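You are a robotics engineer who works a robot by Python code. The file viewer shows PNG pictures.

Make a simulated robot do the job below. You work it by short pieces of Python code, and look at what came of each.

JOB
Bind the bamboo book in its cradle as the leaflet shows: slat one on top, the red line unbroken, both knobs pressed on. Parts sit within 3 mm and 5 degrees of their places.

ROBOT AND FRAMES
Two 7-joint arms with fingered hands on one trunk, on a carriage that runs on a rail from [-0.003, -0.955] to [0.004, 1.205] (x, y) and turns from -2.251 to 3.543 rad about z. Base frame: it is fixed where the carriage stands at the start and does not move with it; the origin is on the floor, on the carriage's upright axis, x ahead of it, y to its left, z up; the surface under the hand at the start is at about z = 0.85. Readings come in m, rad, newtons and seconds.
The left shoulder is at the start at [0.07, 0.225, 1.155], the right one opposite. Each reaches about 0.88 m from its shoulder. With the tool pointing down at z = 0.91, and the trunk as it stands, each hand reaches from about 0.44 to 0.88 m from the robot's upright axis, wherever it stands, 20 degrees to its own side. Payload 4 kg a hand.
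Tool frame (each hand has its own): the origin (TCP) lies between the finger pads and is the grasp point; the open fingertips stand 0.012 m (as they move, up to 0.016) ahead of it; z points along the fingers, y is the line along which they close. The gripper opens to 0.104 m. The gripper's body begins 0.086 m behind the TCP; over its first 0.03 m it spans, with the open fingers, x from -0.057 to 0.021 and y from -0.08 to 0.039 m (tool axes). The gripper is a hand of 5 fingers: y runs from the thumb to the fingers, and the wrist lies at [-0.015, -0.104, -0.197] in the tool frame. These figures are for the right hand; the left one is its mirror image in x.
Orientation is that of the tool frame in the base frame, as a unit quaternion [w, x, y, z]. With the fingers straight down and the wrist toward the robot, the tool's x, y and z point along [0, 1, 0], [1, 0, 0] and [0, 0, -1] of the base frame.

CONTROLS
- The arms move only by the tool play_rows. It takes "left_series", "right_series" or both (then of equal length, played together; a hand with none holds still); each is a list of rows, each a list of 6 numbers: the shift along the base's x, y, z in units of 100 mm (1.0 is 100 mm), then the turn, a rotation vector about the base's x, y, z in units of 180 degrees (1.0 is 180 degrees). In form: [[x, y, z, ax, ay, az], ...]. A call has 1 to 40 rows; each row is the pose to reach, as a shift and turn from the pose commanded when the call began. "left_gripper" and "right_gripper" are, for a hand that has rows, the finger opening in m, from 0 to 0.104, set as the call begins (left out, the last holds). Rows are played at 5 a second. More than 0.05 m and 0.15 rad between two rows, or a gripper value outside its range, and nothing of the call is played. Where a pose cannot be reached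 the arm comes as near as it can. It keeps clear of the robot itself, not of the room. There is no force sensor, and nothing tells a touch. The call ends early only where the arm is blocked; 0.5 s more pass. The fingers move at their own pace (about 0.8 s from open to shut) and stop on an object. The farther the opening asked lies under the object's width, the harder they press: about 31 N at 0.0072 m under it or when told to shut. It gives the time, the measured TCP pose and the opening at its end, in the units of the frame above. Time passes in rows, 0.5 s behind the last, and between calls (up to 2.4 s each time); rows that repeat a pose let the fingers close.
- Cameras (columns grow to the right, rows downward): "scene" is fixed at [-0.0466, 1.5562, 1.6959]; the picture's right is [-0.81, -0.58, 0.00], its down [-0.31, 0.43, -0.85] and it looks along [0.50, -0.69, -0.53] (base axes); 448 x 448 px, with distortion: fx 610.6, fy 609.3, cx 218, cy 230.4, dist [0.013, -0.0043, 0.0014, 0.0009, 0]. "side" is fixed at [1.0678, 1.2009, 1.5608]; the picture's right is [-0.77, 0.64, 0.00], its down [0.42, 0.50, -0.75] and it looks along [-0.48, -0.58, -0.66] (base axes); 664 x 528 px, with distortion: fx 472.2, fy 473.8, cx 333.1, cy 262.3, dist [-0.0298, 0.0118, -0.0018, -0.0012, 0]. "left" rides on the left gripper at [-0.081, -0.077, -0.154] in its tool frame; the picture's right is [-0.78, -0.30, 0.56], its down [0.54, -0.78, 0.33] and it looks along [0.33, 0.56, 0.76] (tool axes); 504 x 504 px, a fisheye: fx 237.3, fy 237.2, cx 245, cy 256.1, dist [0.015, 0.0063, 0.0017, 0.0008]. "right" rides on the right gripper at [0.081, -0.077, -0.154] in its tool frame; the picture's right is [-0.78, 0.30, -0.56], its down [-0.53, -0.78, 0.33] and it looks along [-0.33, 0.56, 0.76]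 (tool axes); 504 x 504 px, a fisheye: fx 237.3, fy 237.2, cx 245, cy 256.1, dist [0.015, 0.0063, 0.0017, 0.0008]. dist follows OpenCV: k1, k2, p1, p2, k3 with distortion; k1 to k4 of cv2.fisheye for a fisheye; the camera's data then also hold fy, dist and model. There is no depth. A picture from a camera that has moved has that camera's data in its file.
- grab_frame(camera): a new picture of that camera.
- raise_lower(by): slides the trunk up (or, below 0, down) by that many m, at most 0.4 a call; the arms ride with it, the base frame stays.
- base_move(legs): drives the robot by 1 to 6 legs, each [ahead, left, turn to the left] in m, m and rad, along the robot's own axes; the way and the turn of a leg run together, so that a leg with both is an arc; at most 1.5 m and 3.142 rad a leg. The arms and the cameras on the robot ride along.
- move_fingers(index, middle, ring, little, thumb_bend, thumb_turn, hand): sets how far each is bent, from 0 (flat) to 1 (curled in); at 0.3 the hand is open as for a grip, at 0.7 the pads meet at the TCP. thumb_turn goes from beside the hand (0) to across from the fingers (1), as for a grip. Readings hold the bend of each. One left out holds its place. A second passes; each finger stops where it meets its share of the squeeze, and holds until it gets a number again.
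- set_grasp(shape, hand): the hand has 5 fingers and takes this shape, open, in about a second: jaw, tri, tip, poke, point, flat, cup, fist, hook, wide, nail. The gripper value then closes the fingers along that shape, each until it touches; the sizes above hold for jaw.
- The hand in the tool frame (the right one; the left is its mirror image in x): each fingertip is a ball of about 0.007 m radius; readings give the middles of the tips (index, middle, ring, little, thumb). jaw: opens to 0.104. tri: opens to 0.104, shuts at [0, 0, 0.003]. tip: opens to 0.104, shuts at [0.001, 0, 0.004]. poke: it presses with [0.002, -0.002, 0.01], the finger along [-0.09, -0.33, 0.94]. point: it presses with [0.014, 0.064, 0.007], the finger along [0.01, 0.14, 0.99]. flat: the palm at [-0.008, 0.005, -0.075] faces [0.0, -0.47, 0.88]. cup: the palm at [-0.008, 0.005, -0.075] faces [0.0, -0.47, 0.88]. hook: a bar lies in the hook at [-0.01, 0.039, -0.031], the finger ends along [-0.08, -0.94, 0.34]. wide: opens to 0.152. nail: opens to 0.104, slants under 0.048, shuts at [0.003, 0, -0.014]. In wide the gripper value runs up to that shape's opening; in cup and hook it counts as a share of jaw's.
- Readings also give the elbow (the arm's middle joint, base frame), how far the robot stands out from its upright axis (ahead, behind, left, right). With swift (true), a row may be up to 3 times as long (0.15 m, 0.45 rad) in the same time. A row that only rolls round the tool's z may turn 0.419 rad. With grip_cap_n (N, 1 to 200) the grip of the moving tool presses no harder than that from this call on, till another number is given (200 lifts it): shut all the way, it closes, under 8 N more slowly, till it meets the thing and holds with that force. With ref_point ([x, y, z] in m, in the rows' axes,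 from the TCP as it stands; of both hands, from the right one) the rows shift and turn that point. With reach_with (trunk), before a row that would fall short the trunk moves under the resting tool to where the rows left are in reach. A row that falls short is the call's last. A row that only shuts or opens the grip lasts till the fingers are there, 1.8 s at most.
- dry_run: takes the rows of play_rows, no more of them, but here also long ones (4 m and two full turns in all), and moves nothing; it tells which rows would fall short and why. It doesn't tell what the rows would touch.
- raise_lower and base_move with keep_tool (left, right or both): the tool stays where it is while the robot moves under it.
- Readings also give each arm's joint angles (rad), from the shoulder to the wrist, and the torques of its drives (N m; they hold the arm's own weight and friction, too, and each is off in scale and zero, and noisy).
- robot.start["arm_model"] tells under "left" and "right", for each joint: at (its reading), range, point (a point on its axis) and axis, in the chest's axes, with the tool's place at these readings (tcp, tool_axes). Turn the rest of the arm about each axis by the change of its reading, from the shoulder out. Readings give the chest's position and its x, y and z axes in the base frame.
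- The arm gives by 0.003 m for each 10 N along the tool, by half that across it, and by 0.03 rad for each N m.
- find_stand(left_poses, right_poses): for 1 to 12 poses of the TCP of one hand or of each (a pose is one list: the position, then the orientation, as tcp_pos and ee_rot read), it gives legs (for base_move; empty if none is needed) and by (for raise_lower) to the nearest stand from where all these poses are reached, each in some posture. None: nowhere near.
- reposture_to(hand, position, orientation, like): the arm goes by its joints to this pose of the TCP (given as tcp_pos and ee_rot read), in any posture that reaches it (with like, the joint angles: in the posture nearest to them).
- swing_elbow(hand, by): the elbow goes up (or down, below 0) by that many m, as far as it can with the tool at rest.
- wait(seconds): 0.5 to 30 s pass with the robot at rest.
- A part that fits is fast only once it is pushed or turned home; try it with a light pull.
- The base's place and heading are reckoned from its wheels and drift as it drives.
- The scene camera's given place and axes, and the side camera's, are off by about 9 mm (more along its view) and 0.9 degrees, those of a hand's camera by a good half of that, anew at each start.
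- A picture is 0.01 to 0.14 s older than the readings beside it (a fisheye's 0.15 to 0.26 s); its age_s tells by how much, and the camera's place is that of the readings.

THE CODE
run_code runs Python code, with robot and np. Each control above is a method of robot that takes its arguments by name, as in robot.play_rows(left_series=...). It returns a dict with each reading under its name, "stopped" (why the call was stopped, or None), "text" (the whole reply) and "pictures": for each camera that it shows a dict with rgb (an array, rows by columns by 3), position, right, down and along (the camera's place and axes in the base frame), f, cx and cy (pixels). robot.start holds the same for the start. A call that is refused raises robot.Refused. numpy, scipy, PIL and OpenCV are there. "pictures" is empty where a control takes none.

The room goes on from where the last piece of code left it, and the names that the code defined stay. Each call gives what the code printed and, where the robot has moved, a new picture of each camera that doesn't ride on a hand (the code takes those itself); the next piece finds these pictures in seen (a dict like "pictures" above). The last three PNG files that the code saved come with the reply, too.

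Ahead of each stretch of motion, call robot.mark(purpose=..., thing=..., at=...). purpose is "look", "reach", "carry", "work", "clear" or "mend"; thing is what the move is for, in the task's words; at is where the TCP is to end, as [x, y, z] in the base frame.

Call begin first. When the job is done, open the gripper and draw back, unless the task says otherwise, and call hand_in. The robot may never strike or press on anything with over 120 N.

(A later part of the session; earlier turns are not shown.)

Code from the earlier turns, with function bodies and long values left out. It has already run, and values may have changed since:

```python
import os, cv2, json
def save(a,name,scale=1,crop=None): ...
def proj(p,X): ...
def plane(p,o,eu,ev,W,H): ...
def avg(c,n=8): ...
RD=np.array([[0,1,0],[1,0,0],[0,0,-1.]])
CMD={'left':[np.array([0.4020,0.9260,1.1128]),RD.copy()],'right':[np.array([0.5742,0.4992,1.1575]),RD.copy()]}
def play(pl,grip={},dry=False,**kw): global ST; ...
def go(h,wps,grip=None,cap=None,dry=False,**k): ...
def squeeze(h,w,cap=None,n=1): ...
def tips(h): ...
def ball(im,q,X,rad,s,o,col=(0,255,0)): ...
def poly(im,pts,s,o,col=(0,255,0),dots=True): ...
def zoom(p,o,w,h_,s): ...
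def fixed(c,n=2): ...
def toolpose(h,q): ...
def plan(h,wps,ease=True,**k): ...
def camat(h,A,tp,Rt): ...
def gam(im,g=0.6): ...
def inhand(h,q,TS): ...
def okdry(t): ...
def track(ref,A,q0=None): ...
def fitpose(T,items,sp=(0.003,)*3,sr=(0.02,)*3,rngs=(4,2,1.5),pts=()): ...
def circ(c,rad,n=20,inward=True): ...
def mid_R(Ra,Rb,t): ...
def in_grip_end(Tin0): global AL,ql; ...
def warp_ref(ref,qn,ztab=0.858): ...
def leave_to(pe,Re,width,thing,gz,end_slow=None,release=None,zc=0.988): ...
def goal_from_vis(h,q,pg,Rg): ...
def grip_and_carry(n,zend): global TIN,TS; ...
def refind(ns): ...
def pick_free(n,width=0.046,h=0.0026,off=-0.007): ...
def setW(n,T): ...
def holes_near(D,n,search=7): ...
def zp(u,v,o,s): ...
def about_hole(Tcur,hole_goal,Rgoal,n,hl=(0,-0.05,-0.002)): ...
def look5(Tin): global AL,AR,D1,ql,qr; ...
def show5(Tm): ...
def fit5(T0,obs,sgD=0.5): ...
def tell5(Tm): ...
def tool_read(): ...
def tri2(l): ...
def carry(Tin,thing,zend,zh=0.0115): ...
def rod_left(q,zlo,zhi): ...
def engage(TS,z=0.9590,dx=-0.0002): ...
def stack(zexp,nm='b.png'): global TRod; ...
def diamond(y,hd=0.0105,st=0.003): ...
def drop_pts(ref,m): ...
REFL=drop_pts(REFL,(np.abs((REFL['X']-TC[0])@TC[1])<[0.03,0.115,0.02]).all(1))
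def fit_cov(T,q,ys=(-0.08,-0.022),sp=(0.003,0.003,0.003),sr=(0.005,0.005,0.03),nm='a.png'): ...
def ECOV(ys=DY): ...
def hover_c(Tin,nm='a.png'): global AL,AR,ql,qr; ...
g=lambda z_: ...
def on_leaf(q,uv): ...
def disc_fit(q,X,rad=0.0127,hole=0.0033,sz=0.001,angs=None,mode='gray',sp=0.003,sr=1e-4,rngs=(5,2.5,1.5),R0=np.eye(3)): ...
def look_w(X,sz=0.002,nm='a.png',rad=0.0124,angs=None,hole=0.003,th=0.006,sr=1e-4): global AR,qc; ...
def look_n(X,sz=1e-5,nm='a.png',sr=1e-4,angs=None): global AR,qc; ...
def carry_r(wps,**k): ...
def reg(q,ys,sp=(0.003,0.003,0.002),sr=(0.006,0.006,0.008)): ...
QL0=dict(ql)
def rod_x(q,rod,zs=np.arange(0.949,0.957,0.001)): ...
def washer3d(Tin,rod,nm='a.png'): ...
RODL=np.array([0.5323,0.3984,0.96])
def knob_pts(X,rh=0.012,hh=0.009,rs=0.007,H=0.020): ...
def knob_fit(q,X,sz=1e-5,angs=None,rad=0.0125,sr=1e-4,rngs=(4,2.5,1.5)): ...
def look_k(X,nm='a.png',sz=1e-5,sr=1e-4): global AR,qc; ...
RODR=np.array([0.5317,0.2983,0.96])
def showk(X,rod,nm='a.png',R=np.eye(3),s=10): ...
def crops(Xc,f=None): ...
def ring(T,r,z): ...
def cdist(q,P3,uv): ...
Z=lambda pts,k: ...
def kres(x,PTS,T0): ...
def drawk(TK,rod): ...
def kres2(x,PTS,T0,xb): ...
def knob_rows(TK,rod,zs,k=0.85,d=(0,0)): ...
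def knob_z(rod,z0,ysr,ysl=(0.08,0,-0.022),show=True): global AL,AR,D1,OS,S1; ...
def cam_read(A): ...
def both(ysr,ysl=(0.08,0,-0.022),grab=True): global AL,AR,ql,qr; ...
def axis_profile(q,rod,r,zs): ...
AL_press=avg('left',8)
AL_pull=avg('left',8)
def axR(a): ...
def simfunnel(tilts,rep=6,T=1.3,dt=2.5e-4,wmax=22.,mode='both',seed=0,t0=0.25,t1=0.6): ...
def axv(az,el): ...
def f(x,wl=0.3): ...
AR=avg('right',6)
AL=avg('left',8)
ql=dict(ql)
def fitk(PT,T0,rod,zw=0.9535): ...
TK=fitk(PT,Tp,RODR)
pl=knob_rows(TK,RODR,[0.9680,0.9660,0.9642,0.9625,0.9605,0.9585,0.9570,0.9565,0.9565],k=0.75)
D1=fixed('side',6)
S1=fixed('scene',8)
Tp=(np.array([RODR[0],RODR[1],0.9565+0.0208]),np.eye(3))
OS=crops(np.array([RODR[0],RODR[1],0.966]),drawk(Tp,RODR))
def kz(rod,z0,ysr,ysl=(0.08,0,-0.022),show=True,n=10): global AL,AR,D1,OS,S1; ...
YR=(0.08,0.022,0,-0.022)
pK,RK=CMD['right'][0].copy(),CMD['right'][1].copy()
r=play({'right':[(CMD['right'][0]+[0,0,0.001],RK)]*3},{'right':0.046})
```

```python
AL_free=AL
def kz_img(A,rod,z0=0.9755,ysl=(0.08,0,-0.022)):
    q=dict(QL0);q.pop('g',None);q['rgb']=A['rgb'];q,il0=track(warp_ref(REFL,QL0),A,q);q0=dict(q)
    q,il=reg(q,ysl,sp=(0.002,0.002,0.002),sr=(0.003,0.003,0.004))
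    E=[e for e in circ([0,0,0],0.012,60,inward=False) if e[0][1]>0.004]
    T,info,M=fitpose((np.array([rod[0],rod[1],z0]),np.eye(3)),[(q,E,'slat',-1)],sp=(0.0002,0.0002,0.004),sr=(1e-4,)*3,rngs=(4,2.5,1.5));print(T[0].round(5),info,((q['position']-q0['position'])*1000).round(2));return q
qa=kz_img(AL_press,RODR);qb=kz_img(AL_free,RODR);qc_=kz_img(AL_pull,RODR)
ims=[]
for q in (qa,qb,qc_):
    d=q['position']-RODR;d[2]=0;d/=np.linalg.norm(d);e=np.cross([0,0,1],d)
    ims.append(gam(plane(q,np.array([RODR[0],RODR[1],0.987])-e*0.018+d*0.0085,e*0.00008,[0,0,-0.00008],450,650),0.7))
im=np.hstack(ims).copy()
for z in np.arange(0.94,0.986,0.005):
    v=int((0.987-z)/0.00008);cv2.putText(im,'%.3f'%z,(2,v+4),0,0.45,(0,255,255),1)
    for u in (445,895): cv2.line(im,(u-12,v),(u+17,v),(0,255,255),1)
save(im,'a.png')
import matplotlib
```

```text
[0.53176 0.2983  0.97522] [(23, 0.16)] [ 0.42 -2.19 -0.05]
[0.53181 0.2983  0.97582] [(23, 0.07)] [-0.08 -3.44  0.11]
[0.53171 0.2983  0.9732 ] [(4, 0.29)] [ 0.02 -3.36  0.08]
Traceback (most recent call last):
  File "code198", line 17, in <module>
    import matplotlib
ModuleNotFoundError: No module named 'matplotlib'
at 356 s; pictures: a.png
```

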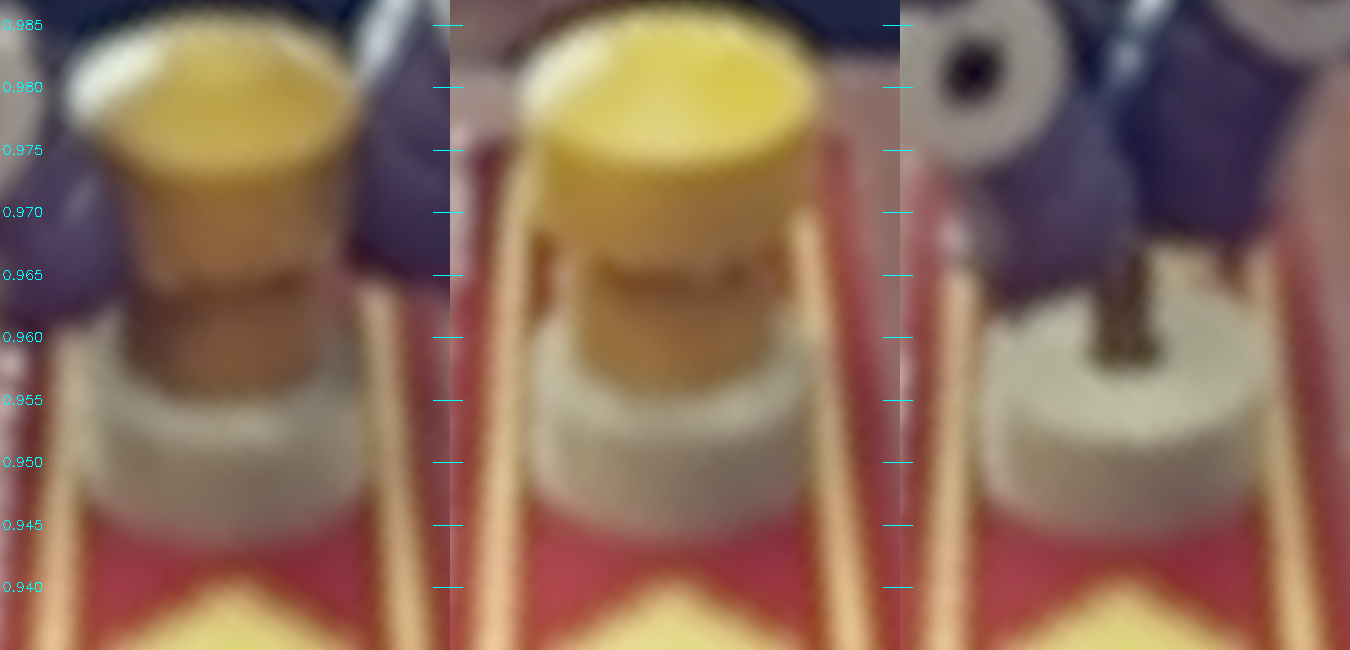

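```python
kA=np.array([0.7147,0.2044,0.8692])
robot.mark(purpose='reach',thing='second knob',at=[0.7152,0.2044,0.8695])
p0,R0=CMD['right'][0].copy(),CMD['right'][1].copy()
PA=np.array([0.7152,0.2044,0.8695])
pl=plan('right',[(p0+[0,-0.012,0.03],R0),(np.array([0.62,0.24,0.99]),mid_R(R0,RD,0.6)),(PA+[0,0,0.05],RD),(PA+[0,0,0.022],RD)],vmax=0.042,acc=0.014,rnd=0.025);pl=pl+[pl[-1]]
t=play({'right':list(pl)},dry=True);assert okdry(t),t
r=play({'right':pl},{'right':0.042});print(tips('right')[[0,4]].tolist())
AR=avg('right',6);qr=camat('right',AR,*CMD['right'])
Tk,info,rs=knob_fit(qr,kA,rad=0.012);print(Tk[0],info,rs)
Tk2,info,rs=knob_fit(qr,kA,rad=0.012,sz=0.003);print(Tk2[0],info,rs)
c0=proj(qr,kA).astype(int);o=(c0[0]-45,c0[1]-45);im=gam(zoom(qr,o,90,90,10),0.8)
for r_,z in ((0.012,0),(0.012,-0.008),(0.0085,-0.0208)): poly(im,proj(qr,ring(Tk,r_,z)[::20]),10,o,(0,255,255))
save(im,'a.png')
```

```text
right t 358.6 cmd [0.7152 0.2044 0.8915] read-cmd mm [-0.8  0.1  0.4] mrad [-4.  1.  3.] w 0.0427 stopped None
[[-0.0002, 0.0278, 0.0037], [0.0, -0.0277, 0.0036]]
[0.71384301 0.20312876 0.86919998] [(36, 0.1)] -0.0
[0.71395387 0.20300588 0.86893027] [(36, 0.09)] 0.02
at 359 s; pictures: scene, side, a.png
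```

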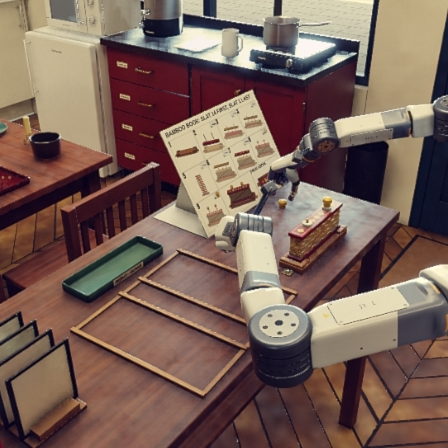

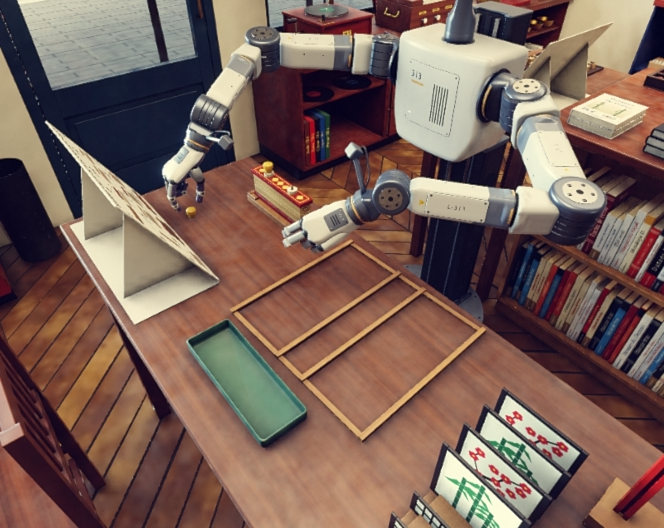

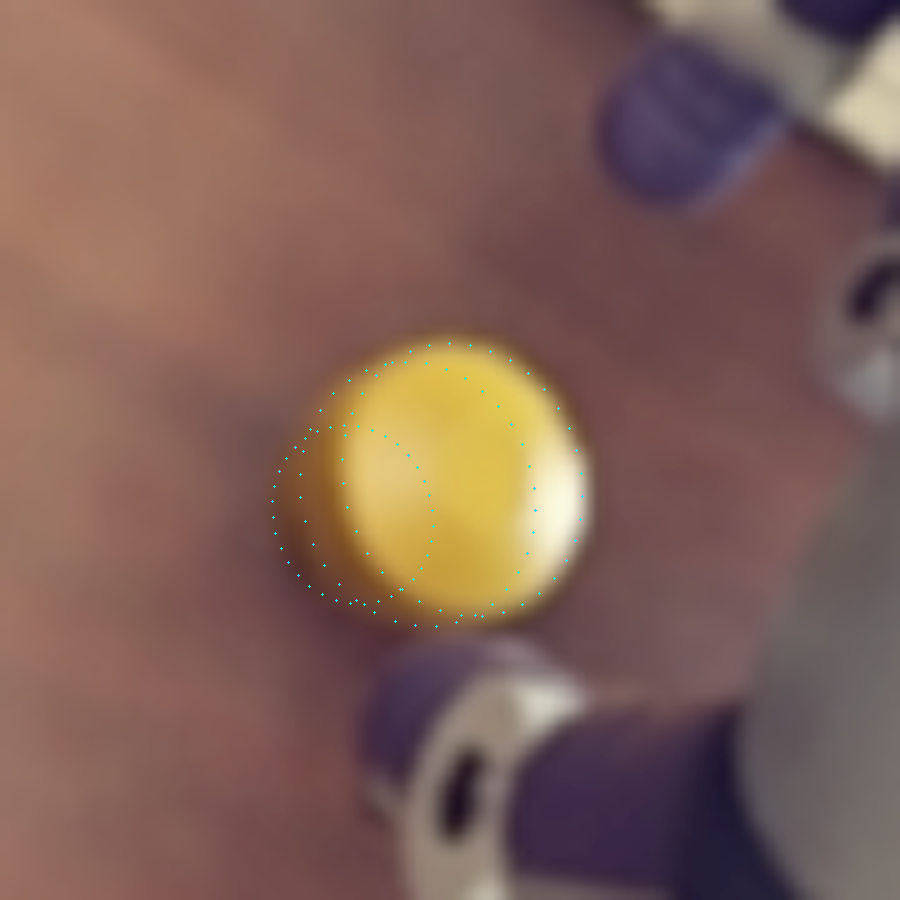

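```python
PA=np.array([0.7142,0.2039,0.8705])
robot.mark(purpose='reach',thing='second knob',at=PA.tolist())
go('right',[(PA,RD)],vmax=0.009,grip=0.036)
r=squeeze('right',0.0,cap=10,n=5);print(tips('right')[[0,4]].tolist())
AR=avg('right',6);qr=camat('right',AR,*CMD['right']);D1=fixed('side',6)
Tk,info,rs=knob_fit(qr,np.array([0.7138,0.2035,0.87]),rad=0.012,sz=0.003);print(Tk[0],info,rs,inhand('right',qr,Tk)[0]*1000)
a,b=CMD['right'];ims=[]
for q,w_,s_ in ((qr,70,10),(D1,28,25)):
    c0=proj(q,PA).astype(int);o=(c0[0]-w_//2,c0[1]-w_//2);im=gam(zoom(q,o,w_,w_,s_),0.7)
    for t_ in tips('right')[[0,4]]: ball(im,q,a+b@t_,0.007,s_,o,(255,255,0))
    for r_,z in ((0.012,0),(0.012,-0.008),(0.0085,-0.021)): poly(im,proj(q,ring(Tk,r_,z)[::20]),s_,o,(0,255,255))
    ims.append(im)
save(np.hstack(ims),'a.png')
```

```text
right t 359.7 cmd [0.7142 0.2039 0.8705] read-cmd mm [-1.  -0.5 -0.2] mrad [-1.  1.  3.] w 0.0352 stopped None
right t 361.6 cmd [0.7142 0.2039 0.8705] read-cmd mm [-1.1 -0.4  0.1] mrad [-1.  1.  3.] w 0.0195 stopped None
[[0.0011, 0.0171, 0.0038], [0.0003, -0.0166, 0.0033]]
[0.71610796 0.20292197 0.86967173] [(31, 0.1)] -0.07 [-0.97802915  1.90795588  0.82827397]
at 362 s; pictures: scene, side, a.png
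```

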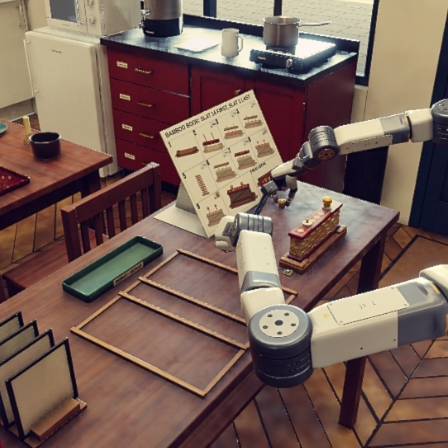

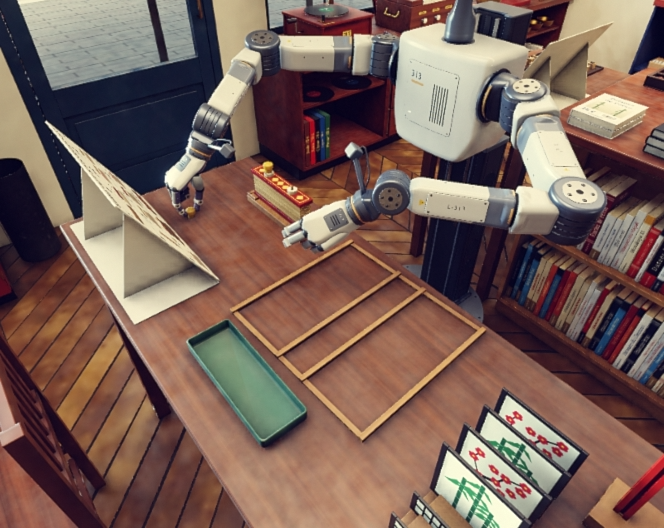

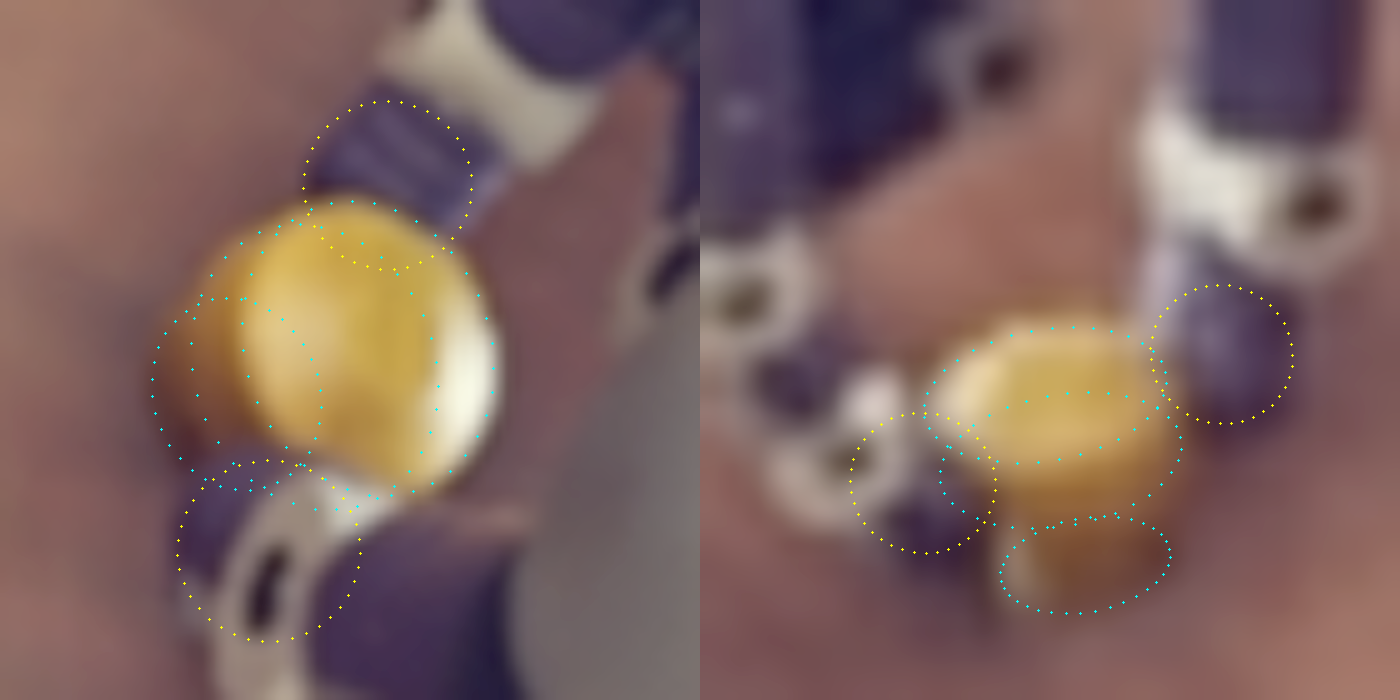

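```python
TI=(np.array([-0.0005,0.0014,0.0002]),RD.T)
PHV=np.array([RODL[0],RODL[1],0.970+0.0208])-RD@TI[0]+[-0.0002,0.0008,0];print(PHV)
robot.mark(purpose='carry',thing='second knob',at=[0.531,0.3995,0.977])
r=carry_r([(PA+[0,0,0.03],RD),(np.array([0.64,0.33,0.995]),RD),(PHV+[0.002,0,0.014],RD),(PHV,RD)],vmax=0.044,acc=0.014,rnd=0.025,slow=[(-0.012,None,0.005)])
YL=((0.08,),(0.08,-0.022))
both(*YL);D1=fixed('side',6);S1=fixed('scene',8)
a,b=toolpose('right',qr);Tp=(a+b@TI[0],b@TI[1]);print(Tp[0],Tp[1][:,2])
OS=crops(np.array([RODL[0],RODL[1],0.974]),drawk(Tp,RODL))
```

```text
[0.5307 0.3997 0.991 ]
right t 364.7 cmd [0.5307 0.3997 0.991 ] read-cmd mm [-0.5 -0.8 -0.9] mrad [-4.  1.  3.] w 0.0195 stopped None
[[0.0011, 0.0171, 0.0038], [-0.0082, -0.0029, -0.0587], [0.0003, -0.0166, 0.0033]] [1.897, 0.52, -1.74, 1.988, -1.963, 1.396, -1.62]
reg (144, 192, 0.062) [(16, 0.15)] [-0.2 -2.2  1.2] [(16, 0.09)] right vis-cmd [ 0.  -1.5  0.1] [ 0.1  0.1 -0.3]
[0.53213215 0.39765446 0.99090735] [ 1.20297675e-04 -7.11518366e-05  9.99999990e-01]
at 365 s; pictures: scene, side, a.png, b.png
```

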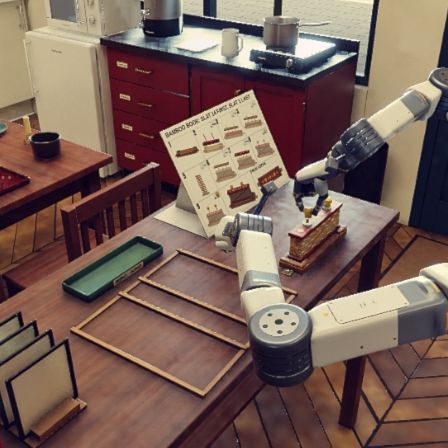

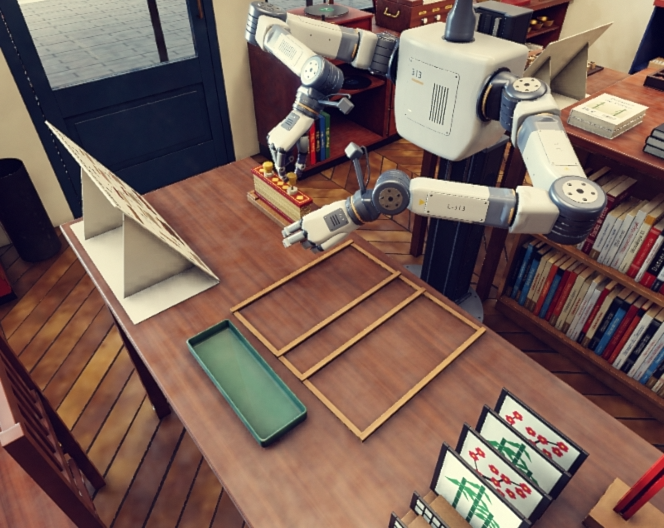

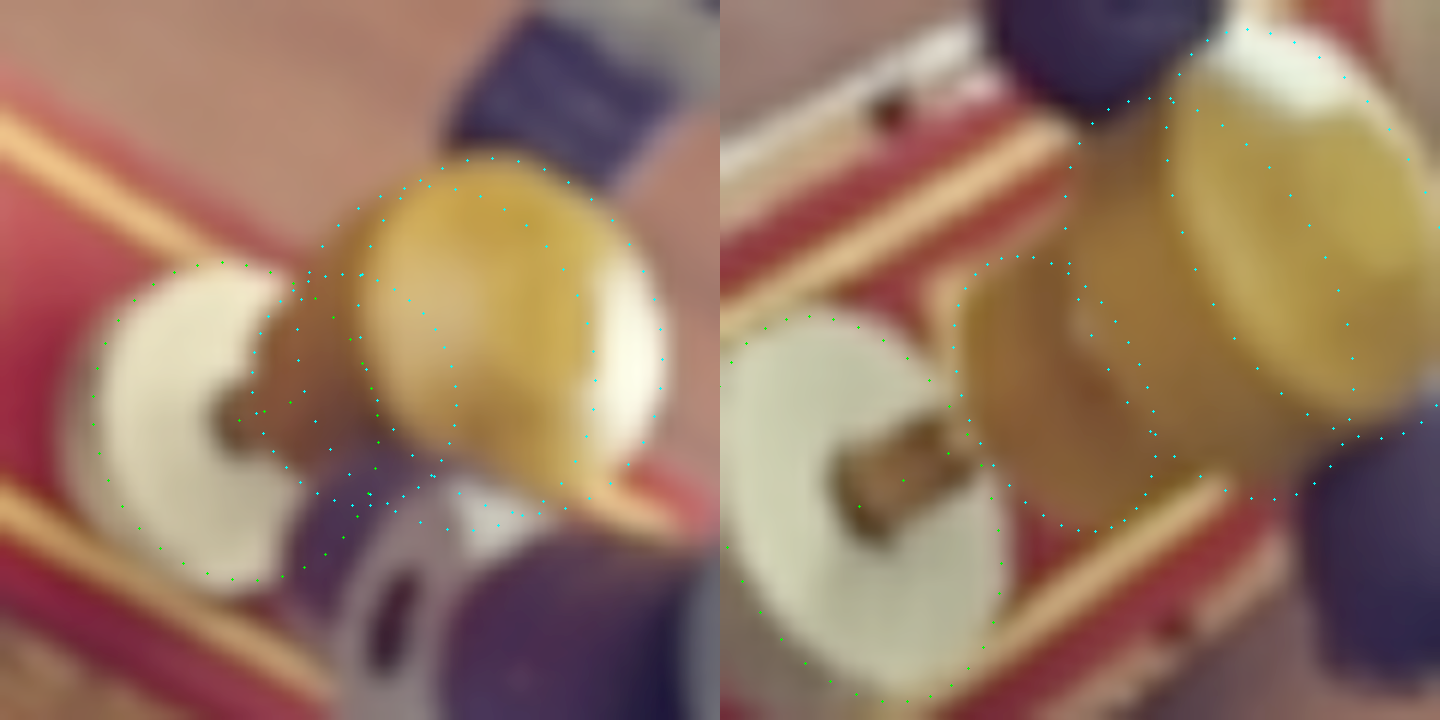

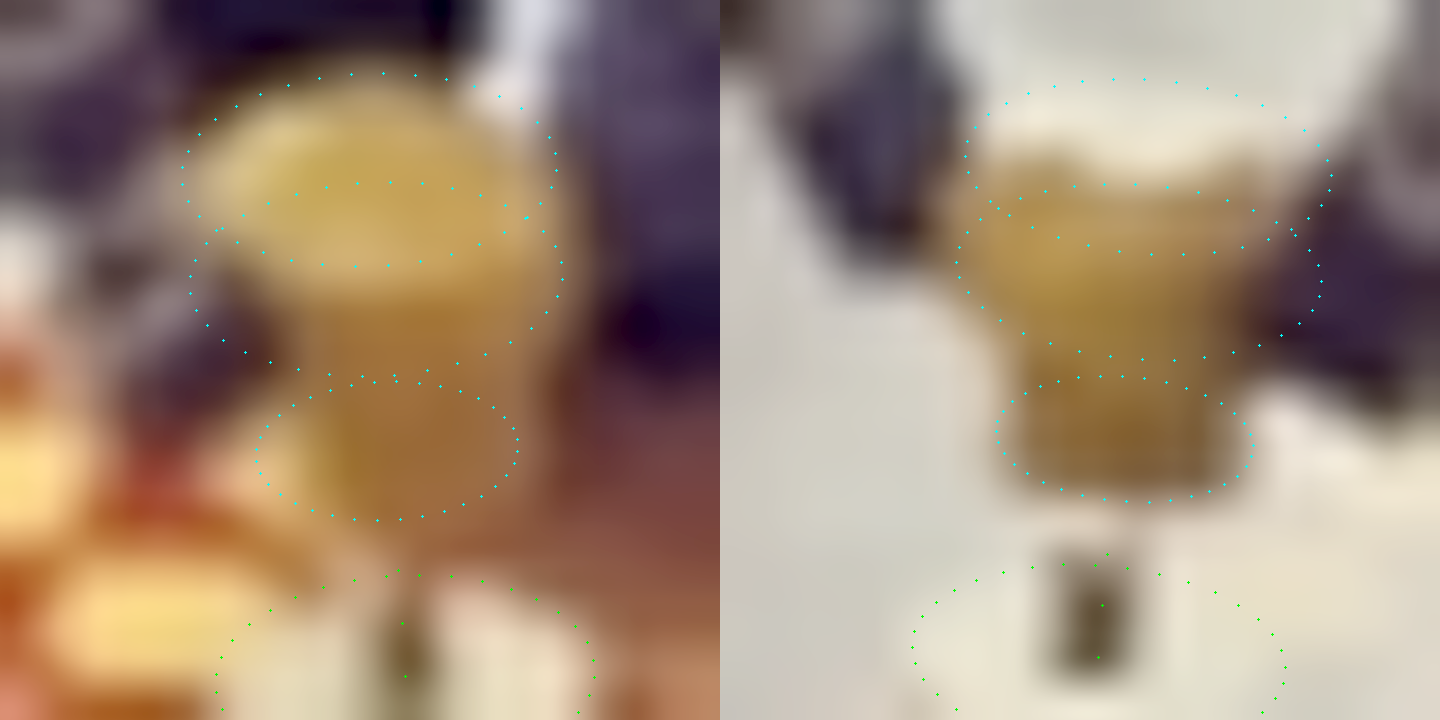

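```python
QLB=dict(qb);QLB.pop('g',None)
ql=dict(QLB);ql['rgb']=AL['rgb']
print('rod x',rod_x(ql,RODL,np.arange(0.954,0.961,0.001)))
PT=[(qr,0,[zp(u,v,*OS[0]) for u,v in [(356,310),(375,230),(420,175),(490,153),(560,175),(630,240),(668,340),(658,430),(615,485),(365,380)]]),
(qr,2,[zp(u,v,*OS[0]) for u,v in [(290,292),(262,335),(252,385),(272,448),(300,478)]]),
(ql,0,[zp(u-720,v,*OS[1]) for u,v in [(1180,80),(1166,150),(1185,240),(1230,330),(1290,395),(1360,425),(1250,22)]]),
(ql,1,[zp(u-720,v,*OS[1]) for u,v in [(1072,170),(1075,260),(1105,350),(1165,440),(1240,485)]]),
(ql,2,[zp(u-720,v,*OS[1]) for u,v in [(965,300),(960,370),(985,450),(1035,510),(1090,530)]])]
TK=fitk(PT,Tp,RODL)
OS=crops(np.array([RODL[0],RODL[1],0.974]),drawk(TK,RODL))
```

```text
rod x [0.07, 0.17, 0.18, 0.18, 0.19, 0.19, 0.24]
[ 0.5322  0.3977  0.9908  0.0047  0.0164  0.0121 -0.0078 -0.021   0.0015] sd [0.0001 0.0002 0.0003 0.0126 0.0163 0.0002 0.0003 0.0004 0.0015] rms 0.49
bottom [0.5321 0.3973 0.9698] off rod mm [-0.22 -1.07]
at 365 s; pictures: a.png, b.png
```

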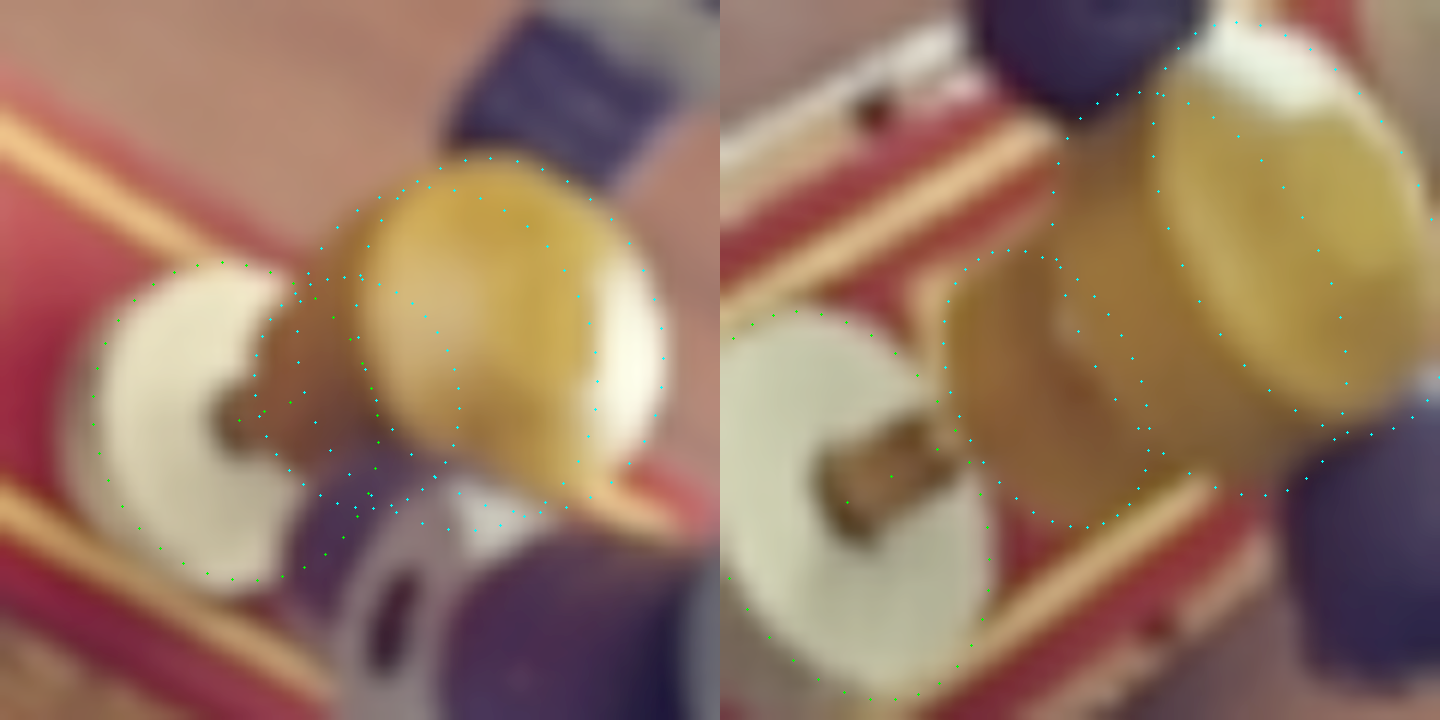

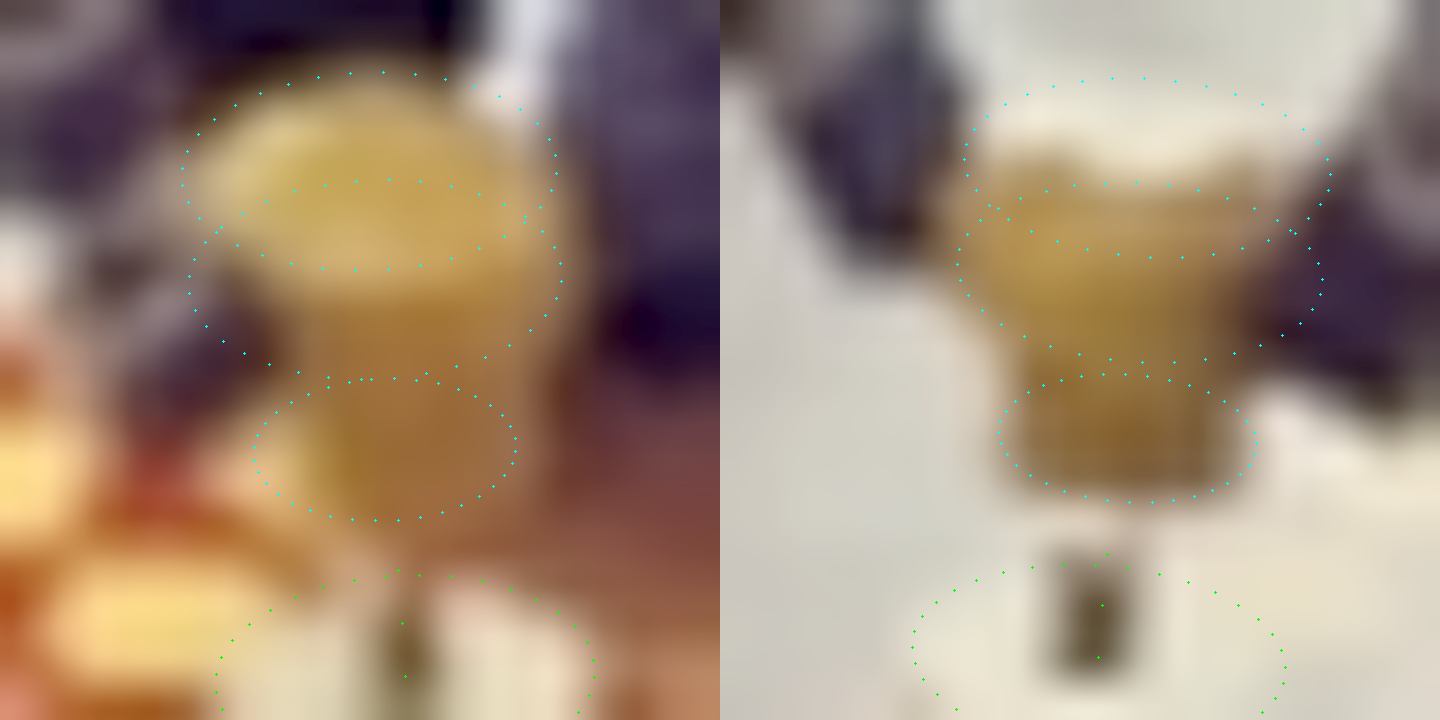

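```python
pl=knob_rows(TK,RODL,[0.9680,0.9660,0.9642,0.9625,0.9605,0.9585,0.9568,0.9557,0.9557],k=0.6,d=(0.00015,-0.0001))
r=play({'right':pl});print(tips('right')[[0,4]].tolist())
def kz2(rod,z0,show=True,n=10):
    global AL,AR,D1,S1,OS,ql,qr
    AL=avg('left',n);ql=dict(QLB);ql.pop('g',None);ql['rgb']=AL['rgb']
    E=[e for e in circ([0,0,0],0.012,60,inward=False) if e[0][1]>0.004]
    T,info,M=fitpose((np.array([rod[0],rod[1],z0]),np.eye(3)),[(ql,E,'slat',-1)],sp=(0.0005,0.0002,0.004),sr=(1e-4,)*3,rngs=(4,2.5,1.5));print('rim z',T[0].round(5),info)
    if show:
        AR=avg('right',4);qr=camat('right',AR,CMD['right'][0]+[0,-0.0015,0],CMD['right'][1])
        D1=fixed('side',4);S1=fixed('scene',4);OS=crops(np.array([rod[0],rod[1],0.968]),drawk((np.array([rod[0],rod[1],T[0][2]]),np.eye(3)),rod))
    return T[0][2]
kz2(RODL,0.9765)
```

```text
right t 366.7 cmd [0.531  0.4005 0.9767] read-cmd mm [-0.1  0.2 -1. ] mrad [-3.  1.  3.] w 0.0195 stopped None
[[0.0011, 0.0171, 0.0038], [0.0003, -0.0166, 0.0033]]
rim z [0.53284 0.39839 0.97715] [(23, 0.07)]
at 367 s; pictures: scene, side, a.png, b.png
```

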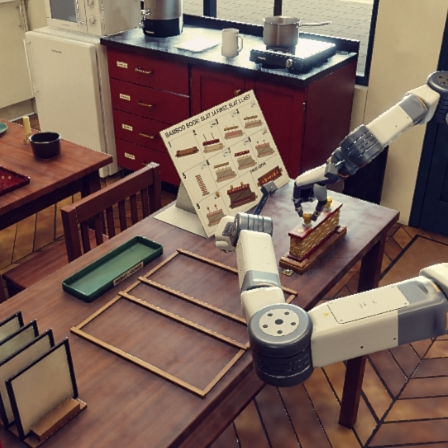

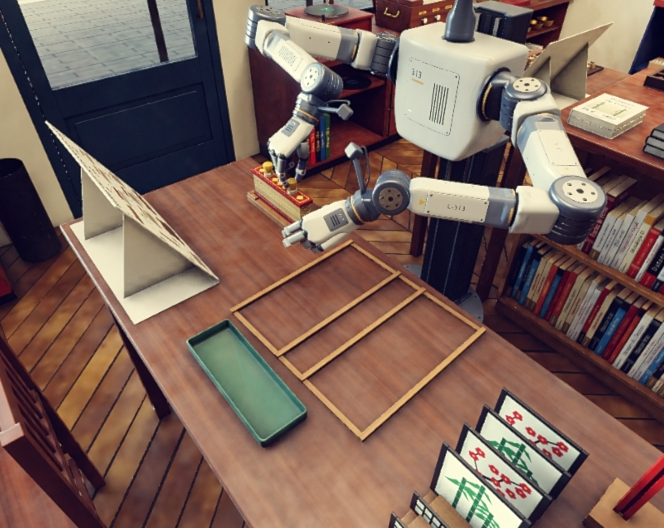

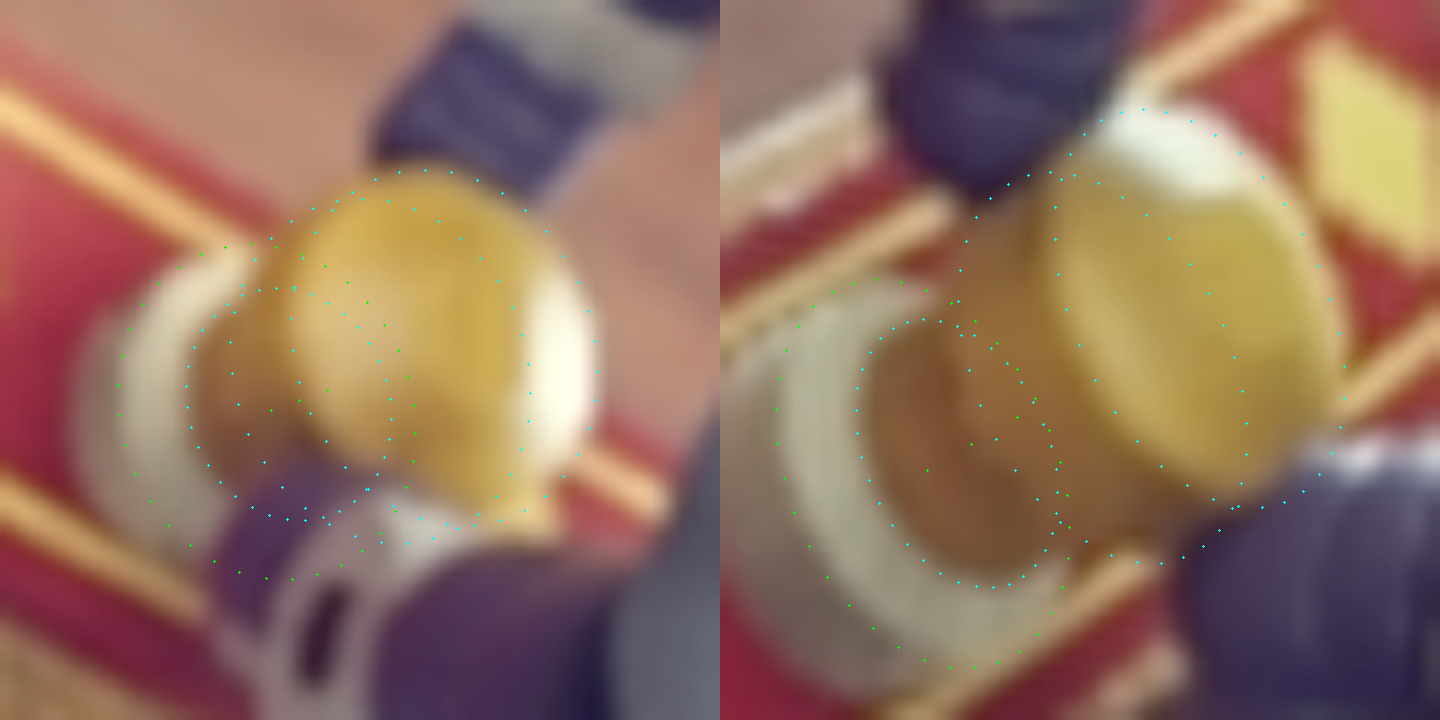

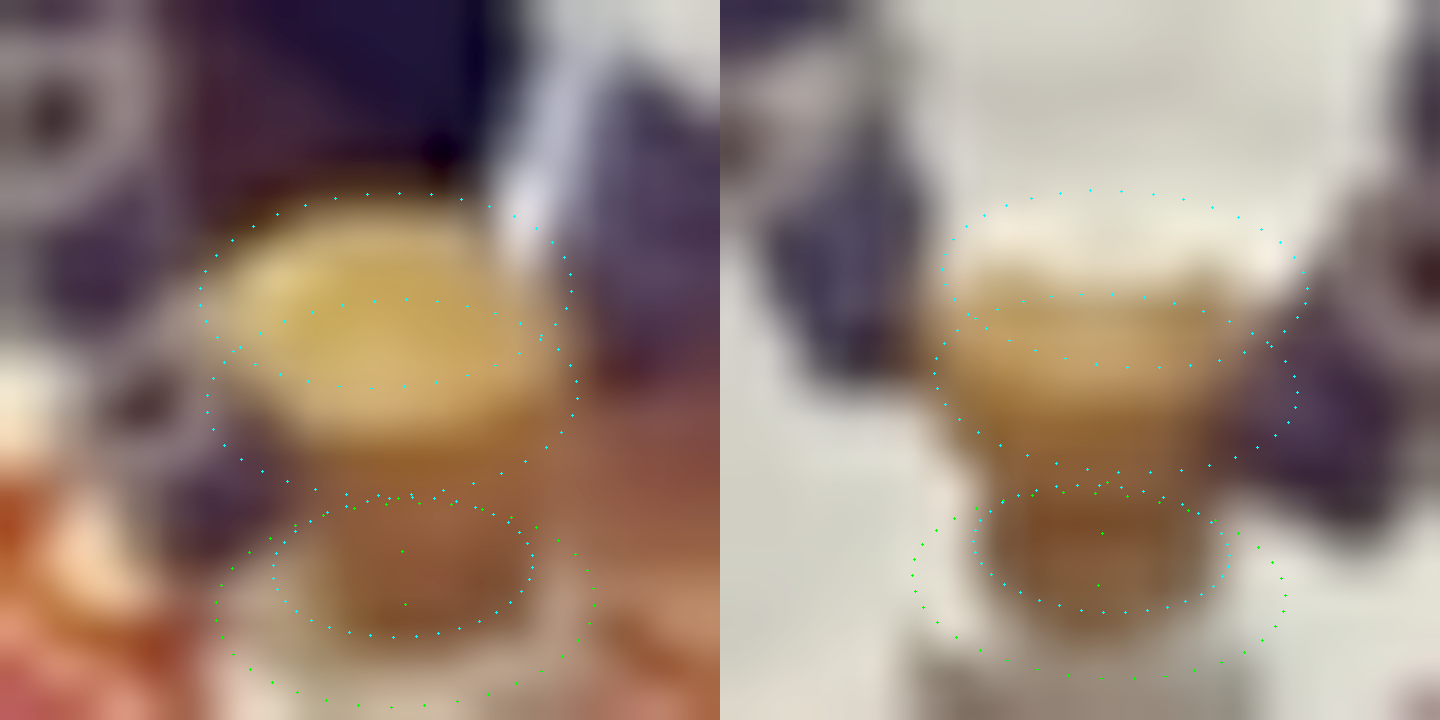

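```python
robot.mark(purpose='clear',thing='second knob',at=[0.533,0.398,1.003])
p0,R0=CMD['right'][0].copy(),CMD['right'][1].copy()
pl=[(p0-[0,0,0.0005],R0)]*2+plan('right',[(p0+[0,0,0.012],R0),(np.array([0.534,0.398,1.004]),RD)],vmax=0.015)
r=play({'right':pl},{'right':0.044})
r=robot.set_grasp(shape='poke',hand='right');ST=r;print(r['right_fingertips'],r['right_bend'],r['right_gripper_width'])
zL0=kz2(RODL,0.9758);AL_free2=AL
zR0=kz2(RODR,0.9758,show=False)
save(gam(AR['rgb'],0.8),'c.png',2)
```

```text
right t 369.0 cmd [0.534 0.398 1.004] read-cmd mm [-0.3  0.6 -0.8] mrad [ 4.  4. -0.] w 0.0448 stopped None
[[0.0033, -0.0051, 0.0008], [-0.0084, -0.003, -0.044], [-0.0249, -0.0075, -0.0506], [-0.0385, -0.009, -0.0567], [0.0158, 0.0033, -0.0374]] [0.72, 0.92, 0.92, 0.93, 1.0, 0.86] 0.0
rim z [0.53212 0.3984  0.97535] [(22, 0.12)]
rim z [0.53168 0.2983  0.97767] [(11, 0.57)]
at 371 s; pictures: scene, side, a.png, b.png, c.png
```

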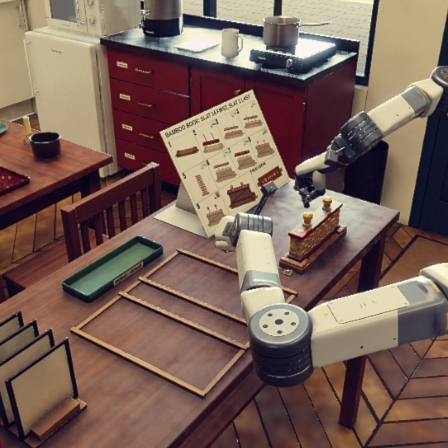

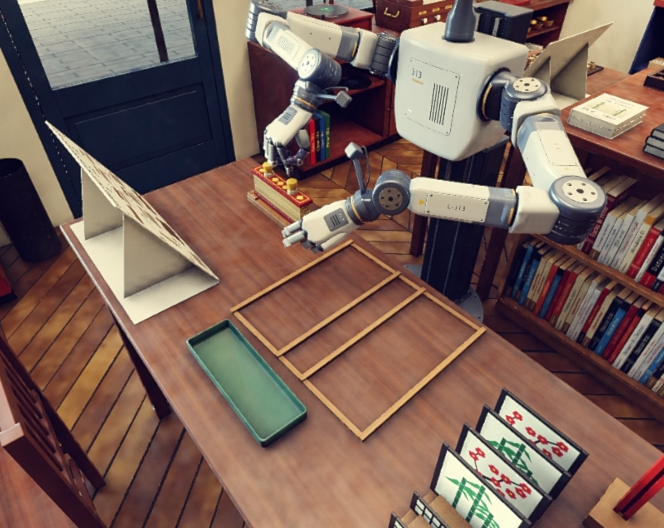

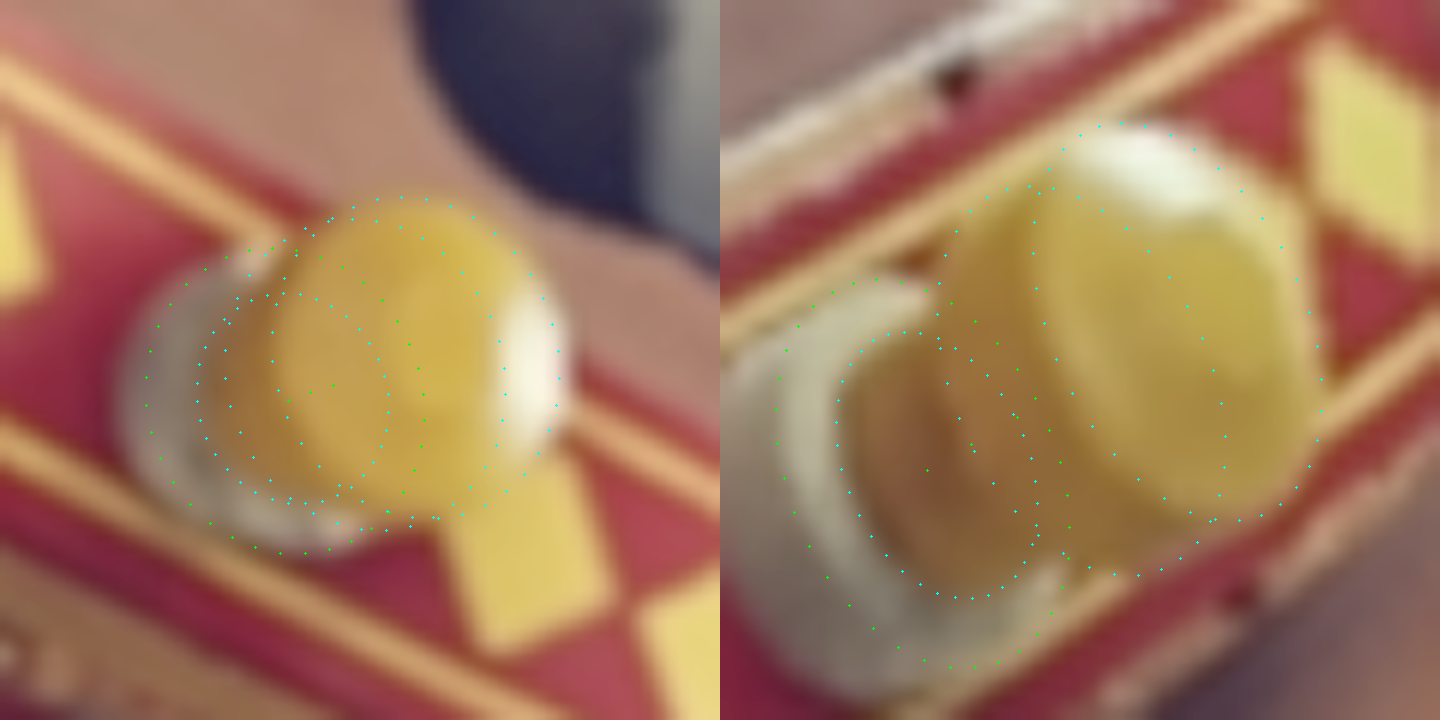

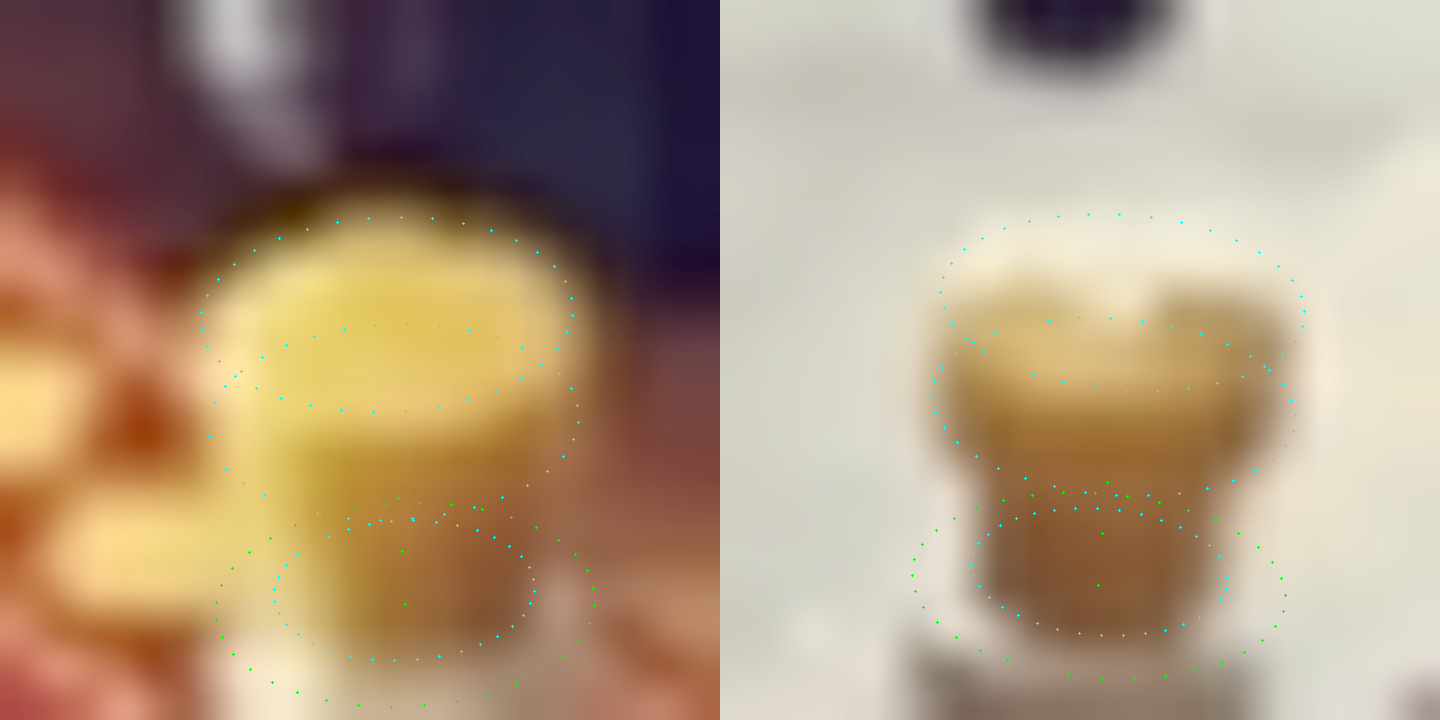

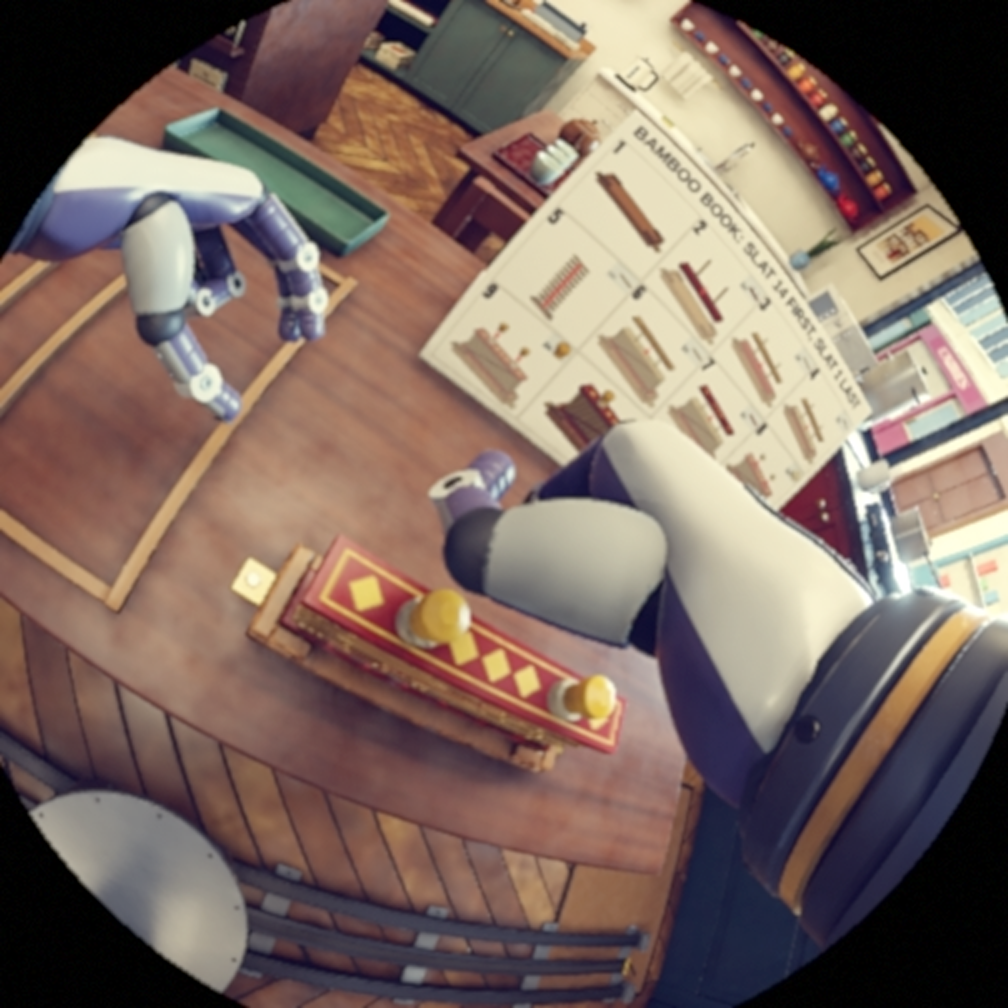

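```python
robot.mark(purpose='work',thing='second knob: press on',at=[0.535,0.397,0.982])
go('right',[(np.array([0.5345,0.3970,0.9935]),RD)],vmax=0.008);print(ST['right_fingertips'],ST['right_bend'])
zL0=kz2(RODL,0.9756,show=False);D1=fixed('side',4);S1=fixed('scene',6)
a,b=CMD['right'];ims=[]
for q,w_,s_ in ((ql,70,10),(S1,28,25)):
    c0=proj(q,np.array([0.5323,0.3984,0.98])).astype(int);o=(c0[0]-w_//2,c0[1]-w_//2);im=gam(zoom(q,o,w_,w_,s_),0.7)
    ball(im,q,a+[0,-0.0015,0]+b@tips('right')[0],0.007,s_,o,(255,255,0))
    for r_,z in ((0.012,0),(0.005,0.0039)): poly(im,proj(q,ring((np.array([0.5323,0.3984,zL0]),np.eye(3)),r_,z)[::20]),s_,o,(0,255,255))
    ims.append(im)
save(np.hstack(ims),'a.png')
```

```text
right t 371.7 cmd [0.5345 0.397  0.9935] read-cmd mm [ 0.  -1.5  0.2] mrad [3. 3. 0.] w 0.0 stopped None
[[0.0018, 0.0008, 0.0029], [-0.0093, -0.004, -0.0468], [-0.025, -0.0071, -0.055], [-0.0373, -0.0091, -0.0619], [0.0074, -0.0029, -0.0396]] [0.71, 0.93, 0.95, 0.96, 1.0, 1.0]
rim z [0.53242 0.3984  0.9753 ] [(23, 0.13)]
at 372 s; pictures: scene, side, a.png
```

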